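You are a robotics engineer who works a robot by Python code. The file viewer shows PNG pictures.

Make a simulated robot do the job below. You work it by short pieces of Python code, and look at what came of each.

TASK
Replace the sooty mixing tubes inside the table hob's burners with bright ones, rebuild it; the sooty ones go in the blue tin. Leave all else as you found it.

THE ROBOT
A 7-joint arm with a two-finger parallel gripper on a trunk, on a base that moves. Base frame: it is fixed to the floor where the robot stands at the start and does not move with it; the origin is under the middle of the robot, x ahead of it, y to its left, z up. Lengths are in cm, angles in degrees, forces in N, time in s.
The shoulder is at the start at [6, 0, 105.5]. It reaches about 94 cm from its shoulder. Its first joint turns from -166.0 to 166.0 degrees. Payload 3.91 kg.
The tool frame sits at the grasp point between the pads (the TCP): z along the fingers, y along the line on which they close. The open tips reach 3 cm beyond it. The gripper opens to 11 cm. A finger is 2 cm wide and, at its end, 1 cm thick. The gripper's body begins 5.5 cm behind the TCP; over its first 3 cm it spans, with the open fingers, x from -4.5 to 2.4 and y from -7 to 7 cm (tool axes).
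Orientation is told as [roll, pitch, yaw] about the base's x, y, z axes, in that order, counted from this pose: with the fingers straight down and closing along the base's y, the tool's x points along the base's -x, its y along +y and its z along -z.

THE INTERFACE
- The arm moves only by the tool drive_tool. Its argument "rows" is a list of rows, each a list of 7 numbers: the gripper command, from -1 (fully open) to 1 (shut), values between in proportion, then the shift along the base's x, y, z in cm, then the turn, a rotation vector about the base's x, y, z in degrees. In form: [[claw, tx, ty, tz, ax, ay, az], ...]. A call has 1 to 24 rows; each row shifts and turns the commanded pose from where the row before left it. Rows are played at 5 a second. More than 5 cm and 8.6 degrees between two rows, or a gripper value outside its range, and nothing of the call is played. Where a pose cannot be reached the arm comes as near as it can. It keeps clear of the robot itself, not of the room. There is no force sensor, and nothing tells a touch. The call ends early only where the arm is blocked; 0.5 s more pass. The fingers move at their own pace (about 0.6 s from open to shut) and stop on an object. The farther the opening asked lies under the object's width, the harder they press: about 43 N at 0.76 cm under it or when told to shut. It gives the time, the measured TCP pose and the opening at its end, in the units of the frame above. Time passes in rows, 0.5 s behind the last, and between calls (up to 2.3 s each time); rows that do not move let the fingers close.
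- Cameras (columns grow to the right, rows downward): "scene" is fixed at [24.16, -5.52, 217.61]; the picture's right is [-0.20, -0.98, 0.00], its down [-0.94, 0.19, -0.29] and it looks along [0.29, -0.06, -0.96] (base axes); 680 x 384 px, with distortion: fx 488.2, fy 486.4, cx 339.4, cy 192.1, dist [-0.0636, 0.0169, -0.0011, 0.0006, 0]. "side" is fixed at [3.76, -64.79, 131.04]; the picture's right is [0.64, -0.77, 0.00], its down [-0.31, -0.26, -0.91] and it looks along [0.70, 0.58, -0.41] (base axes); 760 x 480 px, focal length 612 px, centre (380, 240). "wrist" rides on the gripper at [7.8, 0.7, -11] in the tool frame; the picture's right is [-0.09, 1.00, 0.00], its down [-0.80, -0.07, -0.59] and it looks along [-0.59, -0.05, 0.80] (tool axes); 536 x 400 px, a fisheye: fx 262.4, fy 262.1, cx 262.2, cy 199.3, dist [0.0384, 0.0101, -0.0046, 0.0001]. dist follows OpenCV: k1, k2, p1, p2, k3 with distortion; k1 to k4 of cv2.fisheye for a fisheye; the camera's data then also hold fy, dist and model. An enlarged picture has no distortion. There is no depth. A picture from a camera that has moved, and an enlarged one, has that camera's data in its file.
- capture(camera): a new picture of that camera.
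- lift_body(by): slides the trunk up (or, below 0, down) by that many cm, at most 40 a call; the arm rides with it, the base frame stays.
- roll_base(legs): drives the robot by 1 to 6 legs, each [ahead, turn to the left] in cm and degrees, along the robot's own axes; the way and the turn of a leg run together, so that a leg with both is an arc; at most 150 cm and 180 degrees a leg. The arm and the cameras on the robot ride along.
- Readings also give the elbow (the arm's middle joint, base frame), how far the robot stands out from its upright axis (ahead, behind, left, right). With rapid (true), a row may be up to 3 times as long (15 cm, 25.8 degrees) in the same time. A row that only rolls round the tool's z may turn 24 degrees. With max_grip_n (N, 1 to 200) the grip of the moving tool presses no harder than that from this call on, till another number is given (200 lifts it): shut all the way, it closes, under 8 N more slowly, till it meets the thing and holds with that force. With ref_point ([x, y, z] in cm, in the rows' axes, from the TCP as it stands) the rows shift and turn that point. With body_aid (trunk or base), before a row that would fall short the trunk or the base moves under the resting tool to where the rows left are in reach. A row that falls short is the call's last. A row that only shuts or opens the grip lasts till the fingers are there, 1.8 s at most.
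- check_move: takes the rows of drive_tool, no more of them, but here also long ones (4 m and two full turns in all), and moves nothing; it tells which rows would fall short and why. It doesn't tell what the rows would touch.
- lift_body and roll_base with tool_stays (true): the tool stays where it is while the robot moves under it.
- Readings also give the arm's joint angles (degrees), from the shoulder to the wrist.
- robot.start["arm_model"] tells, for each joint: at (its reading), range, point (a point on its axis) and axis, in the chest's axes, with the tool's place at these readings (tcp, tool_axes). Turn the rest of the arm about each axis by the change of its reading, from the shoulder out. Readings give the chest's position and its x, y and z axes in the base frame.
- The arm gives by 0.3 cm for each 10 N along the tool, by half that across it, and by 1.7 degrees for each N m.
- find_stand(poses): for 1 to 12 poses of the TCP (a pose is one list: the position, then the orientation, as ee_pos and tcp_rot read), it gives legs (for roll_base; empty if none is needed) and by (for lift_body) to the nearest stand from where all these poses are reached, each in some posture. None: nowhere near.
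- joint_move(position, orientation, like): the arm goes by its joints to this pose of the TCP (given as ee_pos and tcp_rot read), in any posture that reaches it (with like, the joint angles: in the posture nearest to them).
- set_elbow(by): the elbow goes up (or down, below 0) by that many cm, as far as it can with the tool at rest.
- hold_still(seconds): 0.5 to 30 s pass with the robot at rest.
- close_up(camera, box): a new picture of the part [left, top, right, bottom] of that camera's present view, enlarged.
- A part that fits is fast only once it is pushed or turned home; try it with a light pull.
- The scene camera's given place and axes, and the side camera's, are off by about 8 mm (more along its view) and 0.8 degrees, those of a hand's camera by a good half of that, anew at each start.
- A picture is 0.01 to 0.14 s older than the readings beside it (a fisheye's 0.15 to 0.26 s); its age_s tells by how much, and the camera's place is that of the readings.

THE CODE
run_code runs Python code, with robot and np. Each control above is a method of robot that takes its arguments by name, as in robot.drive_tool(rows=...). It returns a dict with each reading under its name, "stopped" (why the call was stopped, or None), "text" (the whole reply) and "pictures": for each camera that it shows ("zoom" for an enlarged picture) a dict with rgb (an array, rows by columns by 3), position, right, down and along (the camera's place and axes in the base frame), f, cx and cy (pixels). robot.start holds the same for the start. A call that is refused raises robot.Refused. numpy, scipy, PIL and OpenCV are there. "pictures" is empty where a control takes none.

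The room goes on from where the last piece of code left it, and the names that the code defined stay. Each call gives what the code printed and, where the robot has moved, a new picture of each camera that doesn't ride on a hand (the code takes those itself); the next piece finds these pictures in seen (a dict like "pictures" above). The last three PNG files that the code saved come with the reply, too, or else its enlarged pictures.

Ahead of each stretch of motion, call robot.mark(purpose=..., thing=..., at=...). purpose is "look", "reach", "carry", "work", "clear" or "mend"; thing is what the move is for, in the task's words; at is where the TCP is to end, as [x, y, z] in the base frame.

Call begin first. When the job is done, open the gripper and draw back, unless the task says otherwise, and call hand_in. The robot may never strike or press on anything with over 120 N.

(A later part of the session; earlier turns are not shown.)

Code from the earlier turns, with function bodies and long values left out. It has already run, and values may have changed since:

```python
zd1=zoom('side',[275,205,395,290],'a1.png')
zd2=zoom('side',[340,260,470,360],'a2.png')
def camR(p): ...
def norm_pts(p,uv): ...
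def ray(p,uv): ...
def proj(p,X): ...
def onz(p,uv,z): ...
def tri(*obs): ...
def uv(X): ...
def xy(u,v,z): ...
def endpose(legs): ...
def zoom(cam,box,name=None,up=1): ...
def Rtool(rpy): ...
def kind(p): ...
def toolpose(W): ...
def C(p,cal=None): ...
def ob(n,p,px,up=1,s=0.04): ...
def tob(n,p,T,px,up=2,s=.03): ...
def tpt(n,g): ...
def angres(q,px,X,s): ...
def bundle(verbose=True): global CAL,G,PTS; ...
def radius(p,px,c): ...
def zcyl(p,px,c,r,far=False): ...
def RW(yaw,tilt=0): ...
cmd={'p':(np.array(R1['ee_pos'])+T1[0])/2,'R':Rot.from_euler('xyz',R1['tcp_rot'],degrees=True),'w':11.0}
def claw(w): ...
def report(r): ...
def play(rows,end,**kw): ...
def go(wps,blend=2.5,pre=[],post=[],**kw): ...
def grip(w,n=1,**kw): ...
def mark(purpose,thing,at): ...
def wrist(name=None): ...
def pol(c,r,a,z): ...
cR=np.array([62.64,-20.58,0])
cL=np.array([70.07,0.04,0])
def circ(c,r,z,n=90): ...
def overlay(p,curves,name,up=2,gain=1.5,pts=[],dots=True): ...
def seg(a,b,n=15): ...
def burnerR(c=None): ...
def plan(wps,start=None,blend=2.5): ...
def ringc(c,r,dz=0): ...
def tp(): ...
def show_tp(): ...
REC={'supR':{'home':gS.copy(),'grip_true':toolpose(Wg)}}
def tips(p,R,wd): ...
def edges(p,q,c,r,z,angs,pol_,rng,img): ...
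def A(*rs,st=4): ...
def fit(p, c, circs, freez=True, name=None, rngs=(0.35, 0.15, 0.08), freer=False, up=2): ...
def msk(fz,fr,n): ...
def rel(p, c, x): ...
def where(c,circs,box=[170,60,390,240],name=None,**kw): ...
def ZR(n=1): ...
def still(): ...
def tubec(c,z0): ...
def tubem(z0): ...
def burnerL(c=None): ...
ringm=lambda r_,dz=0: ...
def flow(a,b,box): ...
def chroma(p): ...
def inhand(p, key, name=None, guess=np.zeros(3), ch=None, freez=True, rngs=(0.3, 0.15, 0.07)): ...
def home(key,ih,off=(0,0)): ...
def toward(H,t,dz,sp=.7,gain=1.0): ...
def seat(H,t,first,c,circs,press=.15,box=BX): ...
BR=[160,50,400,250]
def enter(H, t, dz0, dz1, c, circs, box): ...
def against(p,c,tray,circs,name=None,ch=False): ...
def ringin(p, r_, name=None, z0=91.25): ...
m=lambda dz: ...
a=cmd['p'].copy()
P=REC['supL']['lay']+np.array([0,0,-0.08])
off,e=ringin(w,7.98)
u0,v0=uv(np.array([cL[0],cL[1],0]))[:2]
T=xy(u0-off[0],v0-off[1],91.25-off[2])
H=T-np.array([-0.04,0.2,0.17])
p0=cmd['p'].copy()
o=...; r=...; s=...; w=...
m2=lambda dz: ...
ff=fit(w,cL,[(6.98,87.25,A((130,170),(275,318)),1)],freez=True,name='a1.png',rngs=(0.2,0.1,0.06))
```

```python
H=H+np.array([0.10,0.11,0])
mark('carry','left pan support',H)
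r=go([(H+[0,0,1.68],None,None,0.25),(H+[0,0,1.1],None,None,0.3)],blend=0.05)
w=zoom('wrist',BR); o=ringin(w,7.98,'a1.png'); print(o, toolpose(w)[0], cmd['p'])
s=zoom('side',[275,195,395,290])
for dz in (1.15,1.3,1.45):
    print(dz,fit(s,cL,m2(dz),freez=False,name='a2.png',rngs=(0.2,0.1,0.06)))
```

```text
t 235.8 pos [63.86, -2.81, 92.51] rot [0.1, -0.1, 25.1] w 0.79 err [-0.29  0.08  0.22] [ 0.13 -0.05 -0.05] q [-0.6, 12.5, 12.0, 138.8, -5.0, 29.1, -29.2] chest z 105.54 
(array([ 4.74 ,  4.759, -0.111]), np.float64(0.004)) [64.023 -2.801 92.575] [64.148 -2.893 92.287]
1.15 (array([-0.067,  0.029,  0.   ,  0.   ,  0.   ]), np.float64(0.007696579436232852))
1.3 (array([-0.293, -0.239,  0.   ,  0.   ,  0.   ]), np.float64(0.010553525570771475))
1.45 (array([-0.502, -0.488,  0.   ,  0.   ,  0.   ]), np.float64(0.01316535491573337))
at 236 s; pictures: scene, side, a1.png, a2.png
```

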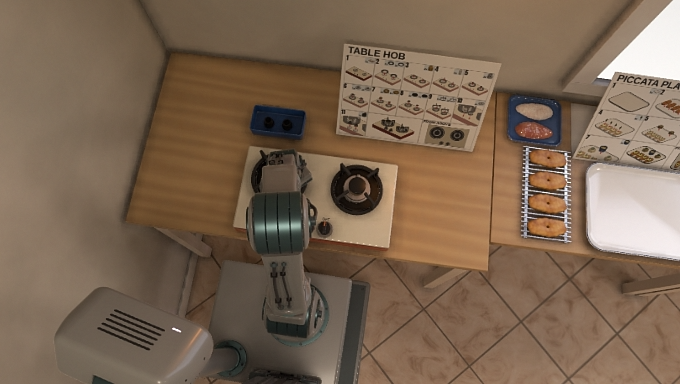

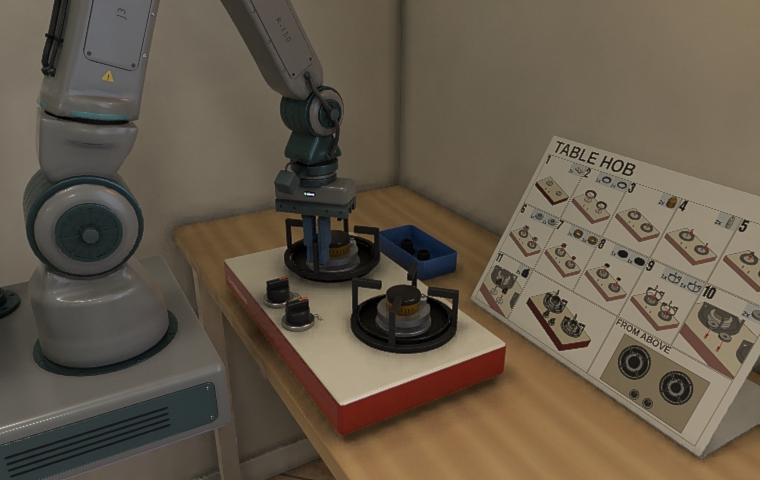

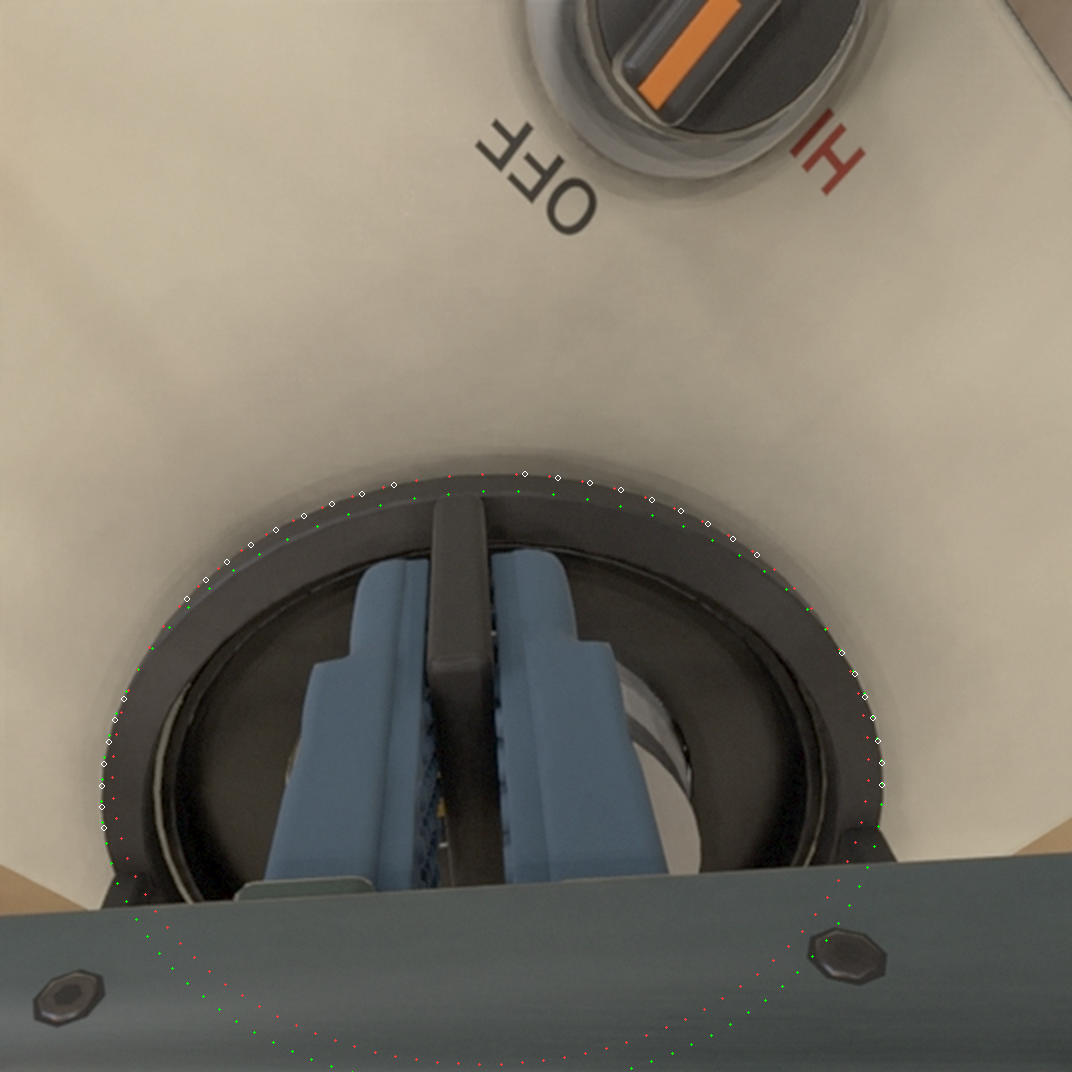

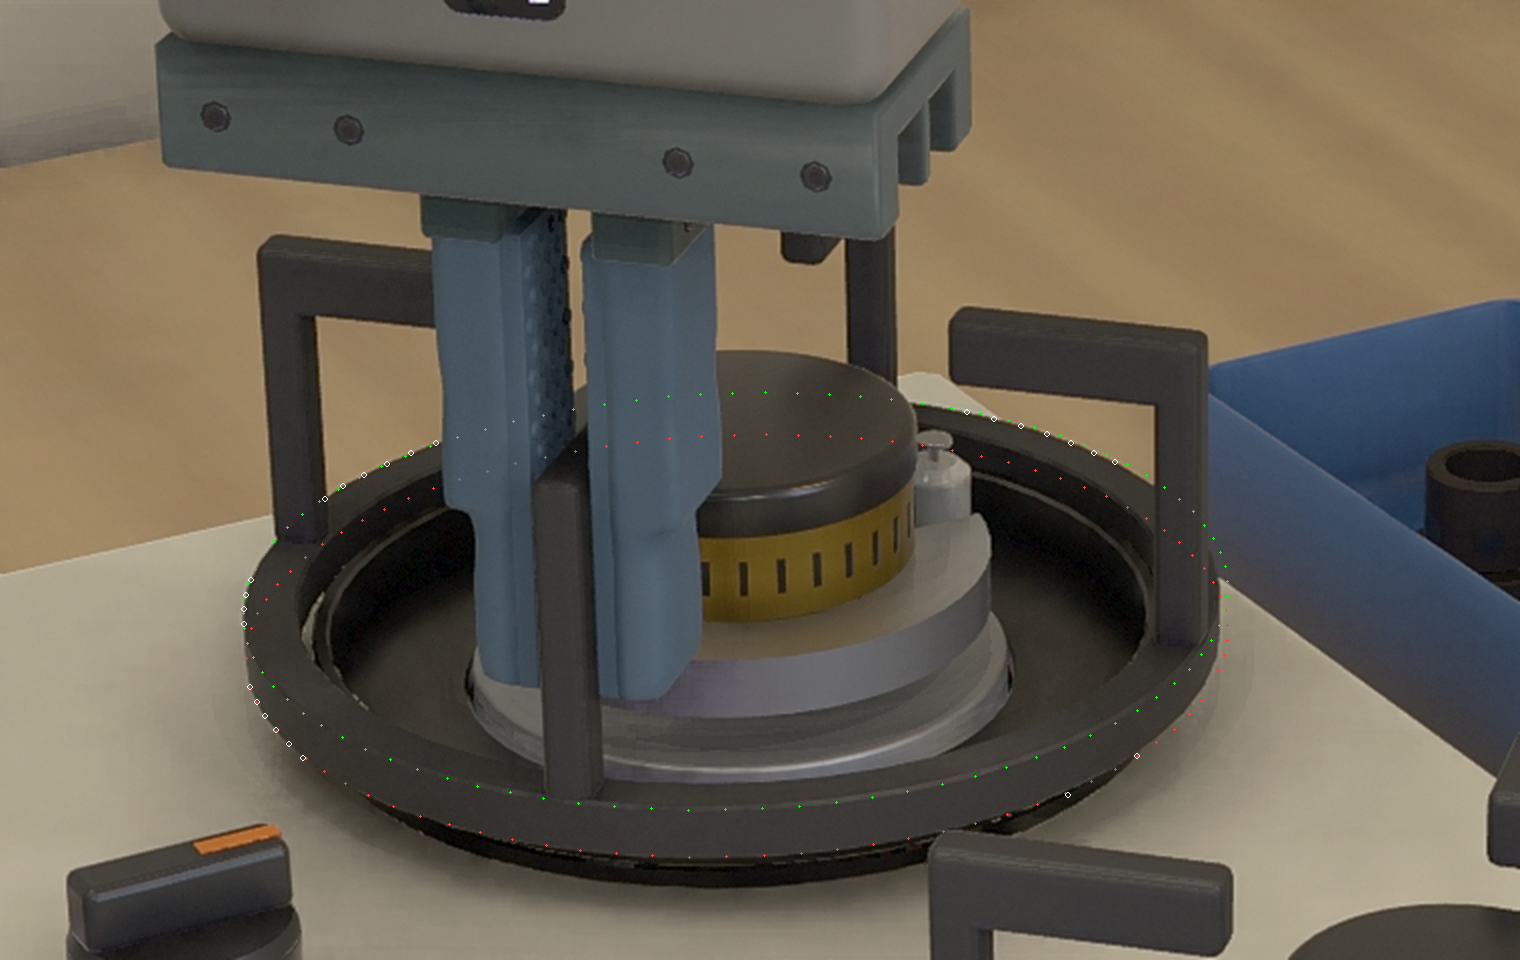

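```python
H=H+np.array([0.02,-0.02,0])
mark('carry','left pan support',H)
r=go([(H+[0,0,0.15],None,None,0.33),(H+[0,0,-0.2],None,None,0.2)],blend=0.02)
w=zoom('wrist',BR); s=zoom('side',[275,195,395,290])
print(cmd['p'],toolpose(w)[0], ringin(w,7.98,'a1.png'))
print(fit(s,cL,[(7.98,85.8,A((165,240),(278,295)),1),(7.98,86.6,A((148,160)),1)],freez=False,name='a2.png'))
```

```text
t 237.0 pos [64.11, -2.75, 91.52] rot [0.1, -0.1, 25.2] w 0.79 err [-0.06  0.16  0.53] [ 0.13 -0.05  0.05] q [-1.5, 14.4, 11.3, 138.8, -6.2, 27.2, -27.9] chest z 105.56 
[64.168 -2.913 90.987] [64.188 -2.764 91.346] (array([ 4.745,  4.75 , -0.12 ]), np.float64(0.002))
(array([0.13 , 0.078, 0.   , 0.   , 0.   ]), np.float64(0.009320148753764258))
at 237 s; pictures: scene, side, a1.png, a2.png
```

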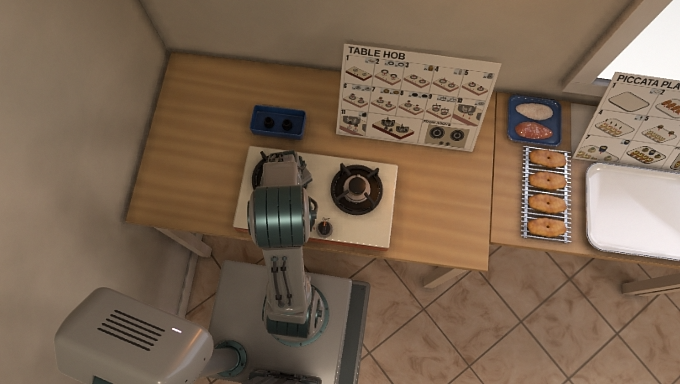

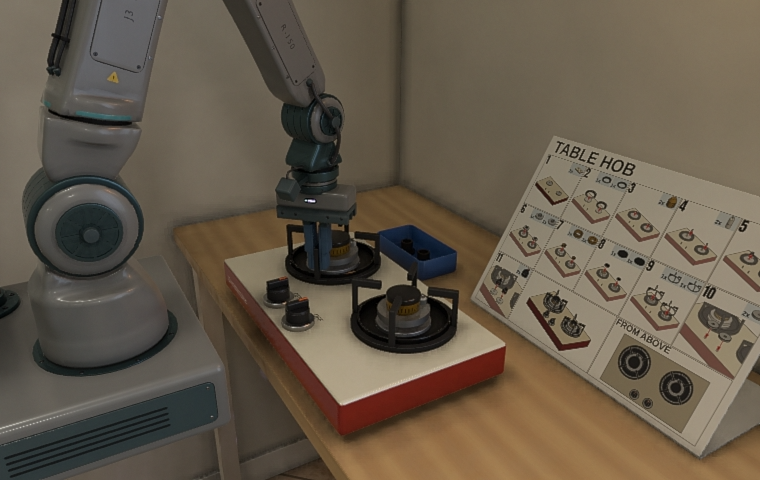

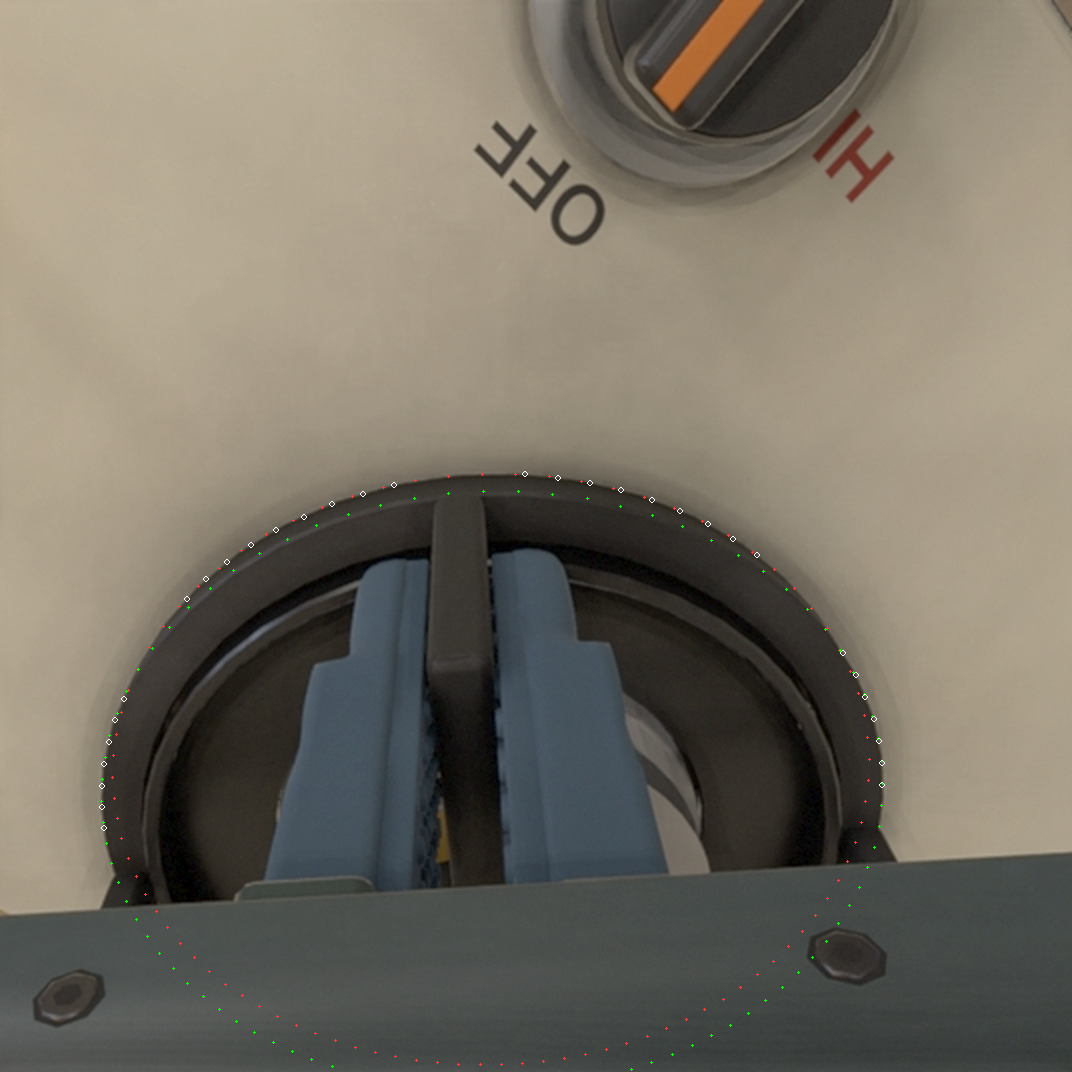

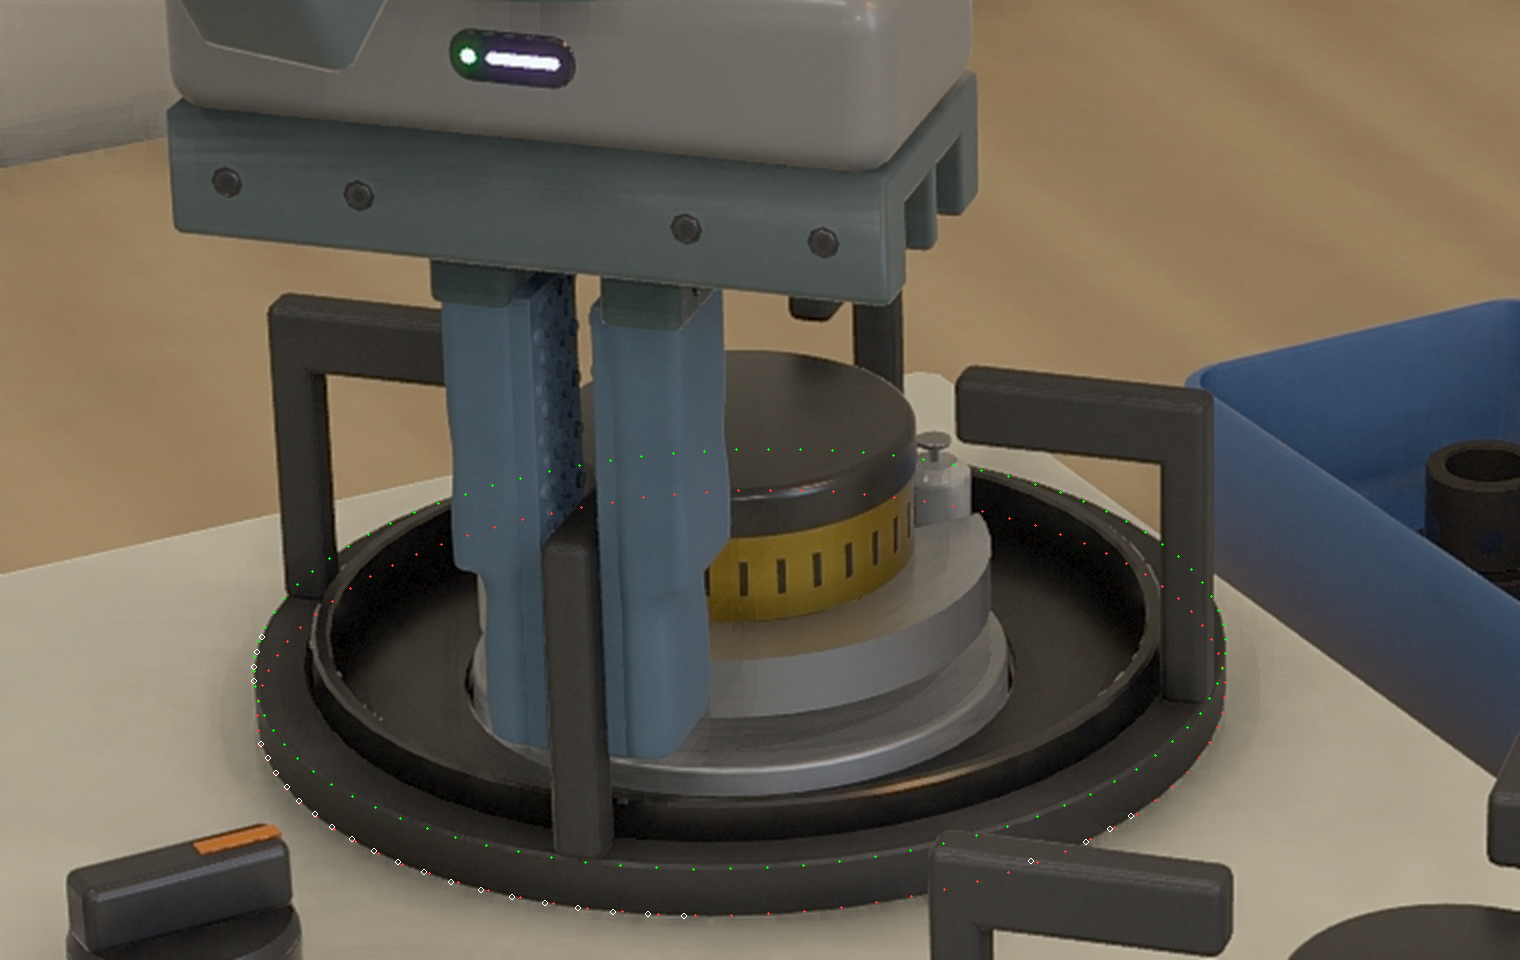

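```python
a=cmd['p'].copy()
E=np.array([a[0]-1.0,a[1]+0.4,110.0])
mark('clear','left pan support',E)
r=go([(np.array([a[0],a[1],91.22]),None,3.6,0.12),(np.array([a[0],a[1],91.24]),None,3.6,0.02),(np.array([a[0],a[1],93.0]),None,3.6,1.5),(np.array([a[0],a[1],97.5]),None,3.6,2.5),(E,None,11,3.2)],blend=0.01)
s1=zoom('side',[275,205,395,290]); s2=zoom('side',[340,260,470,360])
from PIL import Image
def pair(A_,B_,name):
    a_=A_['rgb']; b_=B_['rgb']
    h=min(a_.shape[0],b_.shape[0]); Image.fromarray(np.hstack([a_[:h],b_[:h]])).save(name)
pair(zd1,s1,'a1.png'); pair(zd2,s2,'a2.png')
print(fit(s1,cL,[(7.98,85.8,A((165,240),(278,295)),1),(7.98,86.6,A((148,160)),1)],freez=False), fit(zd1,cL,[(7.98,85.8,A((165,240),(278,295)),1),(7.98,86.6,A((148,160)),1)],freez=False))
print(fit(s2,cR,[(7.39,85.8,A((165,295)),1),(7.39,86.6,A((145,160)),1)],freez=False), fit(zd2,cR,[(7.39,85.8,A((165,295)),1),(7.39,86.6,A((145,160)),1)],freez=False))
Image.fromarray(robot.capture(camera='wrist')['pictures']['wrist']['rgb']).resize((1072,800),Image.LANCZOS).save('a3.png')
```

```text
t 239.7 pos [63.19, -2.28, 110.08] rot [0.0, -0.1, 25.2] w 11.0 err [0.02 0.23 0.08] [ 0.04 -0.09  0.05] q [0.8, -8.2, 11.9, 125.9, 1.8, 62.0, -35.7] chest z 105.54 
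(array([0.128, 0.068, 0.   , 0.   , 0.   ]), np.float64(0.004832792371996192)) (array([0.042, 0.027, 0.   , 0.   , 0.   ]), np.float64(0.00473171528000221))
(array([ 0.037, -0.022,  0.   ,  0.   ,  0.   ]), np.float64(0.007966856427070504)) (array([-0.022, -0.028,  0.   ,  0.   ,  0.   ]), np.float64(0.005565193659360647))
at 240 s; pictures: scene, side, a1.png, a2.png, a3.png
```

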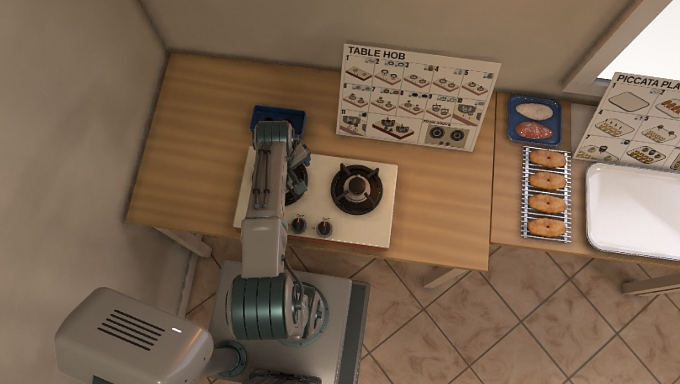

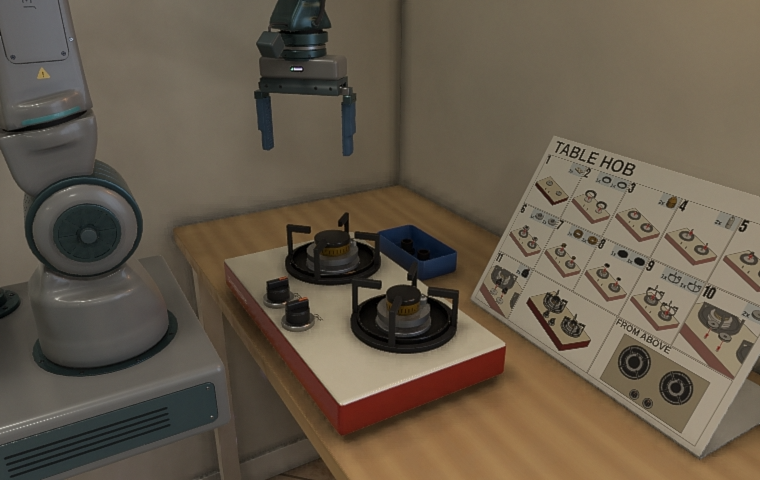

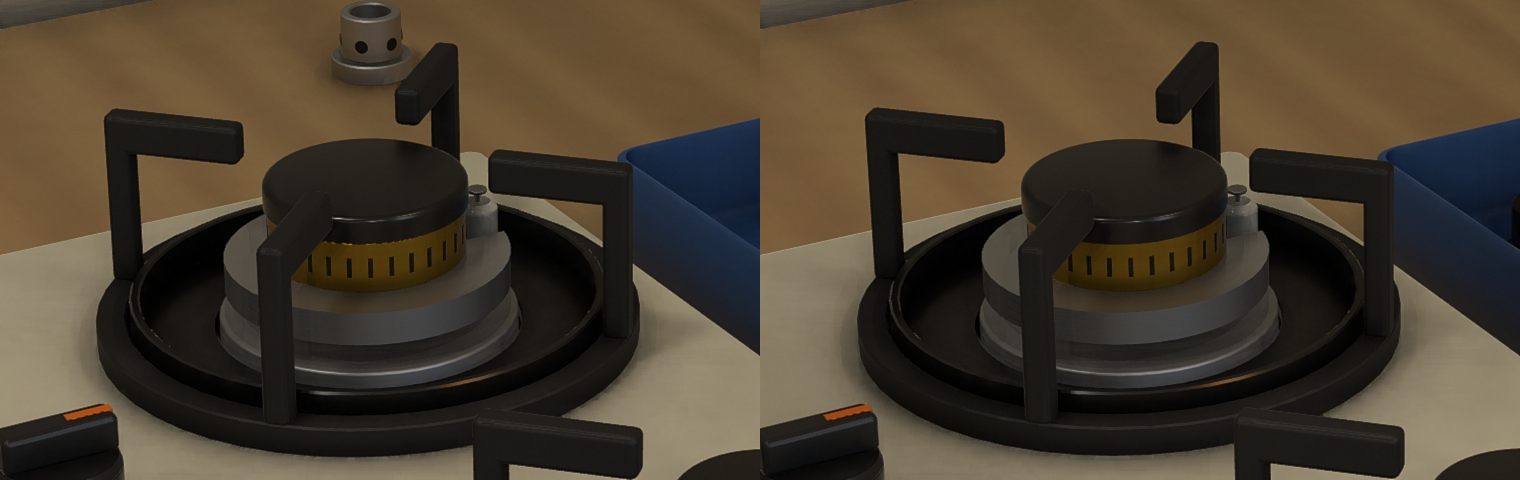

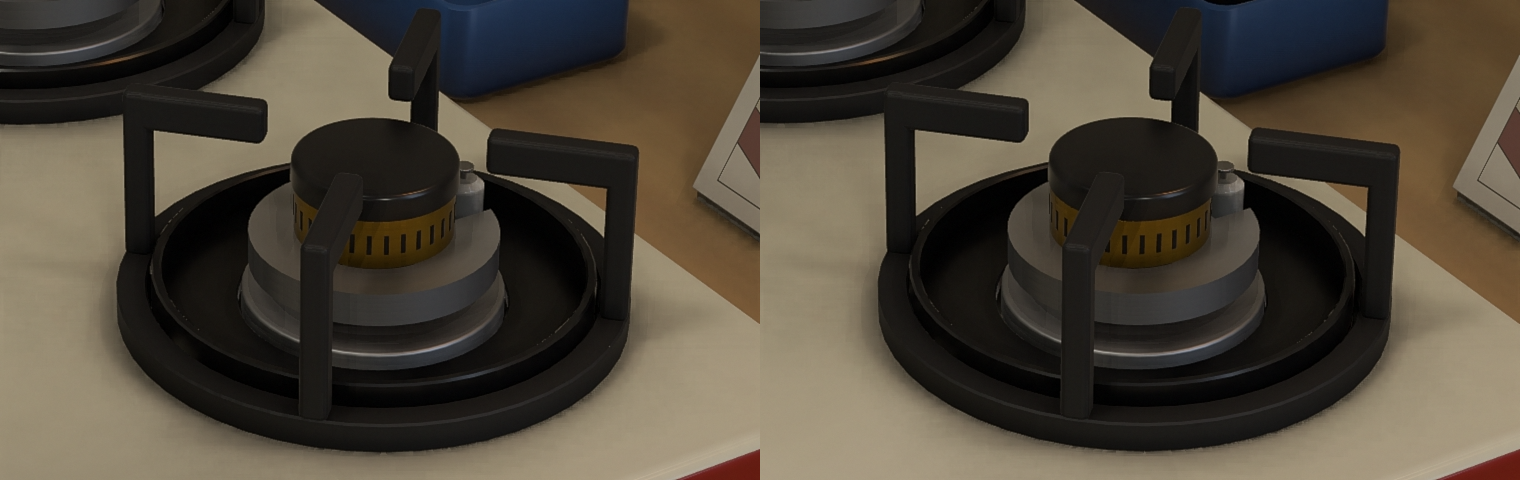

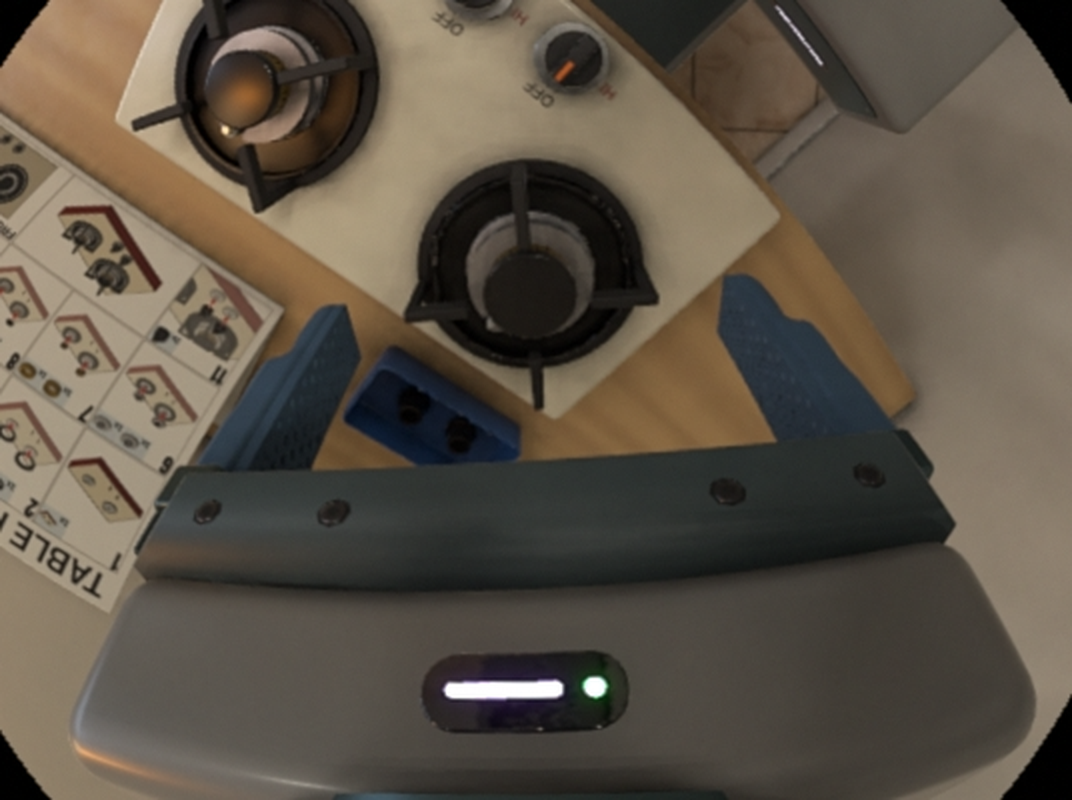

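```python
st=robot.start['pictures']
sc=robot.capture(camera='scene')['pictures']['scene']; sd=robot.capture(camera='side')['pictures']['side']
Image.fromarray(np.hstack([st['scene']['rgb'],sc['rgb']])).save('a1.png')
Image.fromarray(np.hstack([st['side']['rgb'],sd['rgb']])).save('a2.png')
z=zoom('side',[360,210,470,290]); Image.fromarray(z['rgb']).save('a3.png')
```

```text
at 240 s; pictures: a1.png, a2.png, a3.png
```

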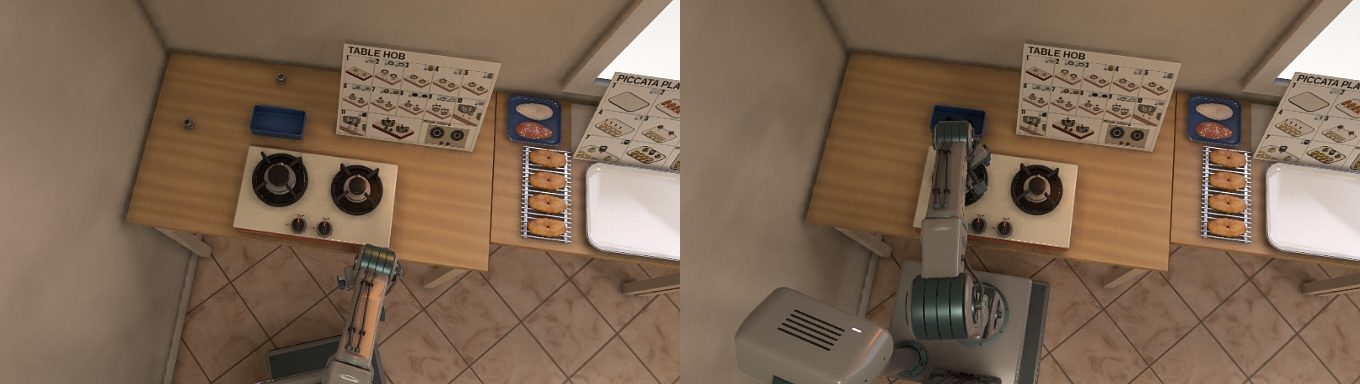

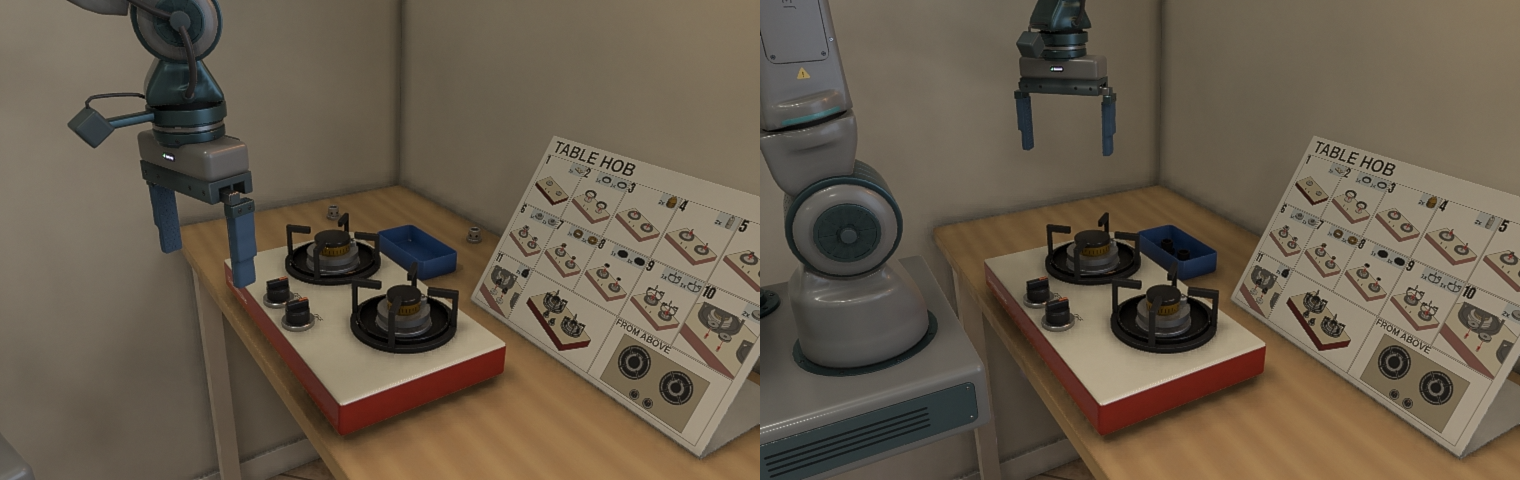

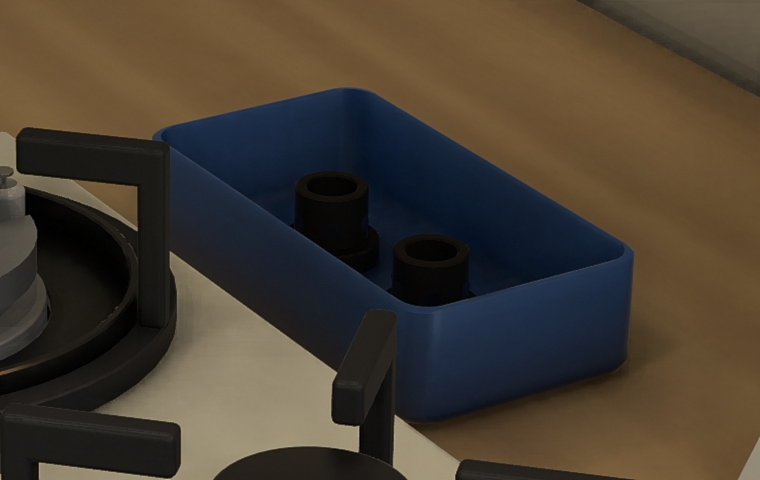

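Request:
hand_in()

```text
Handed in.
```

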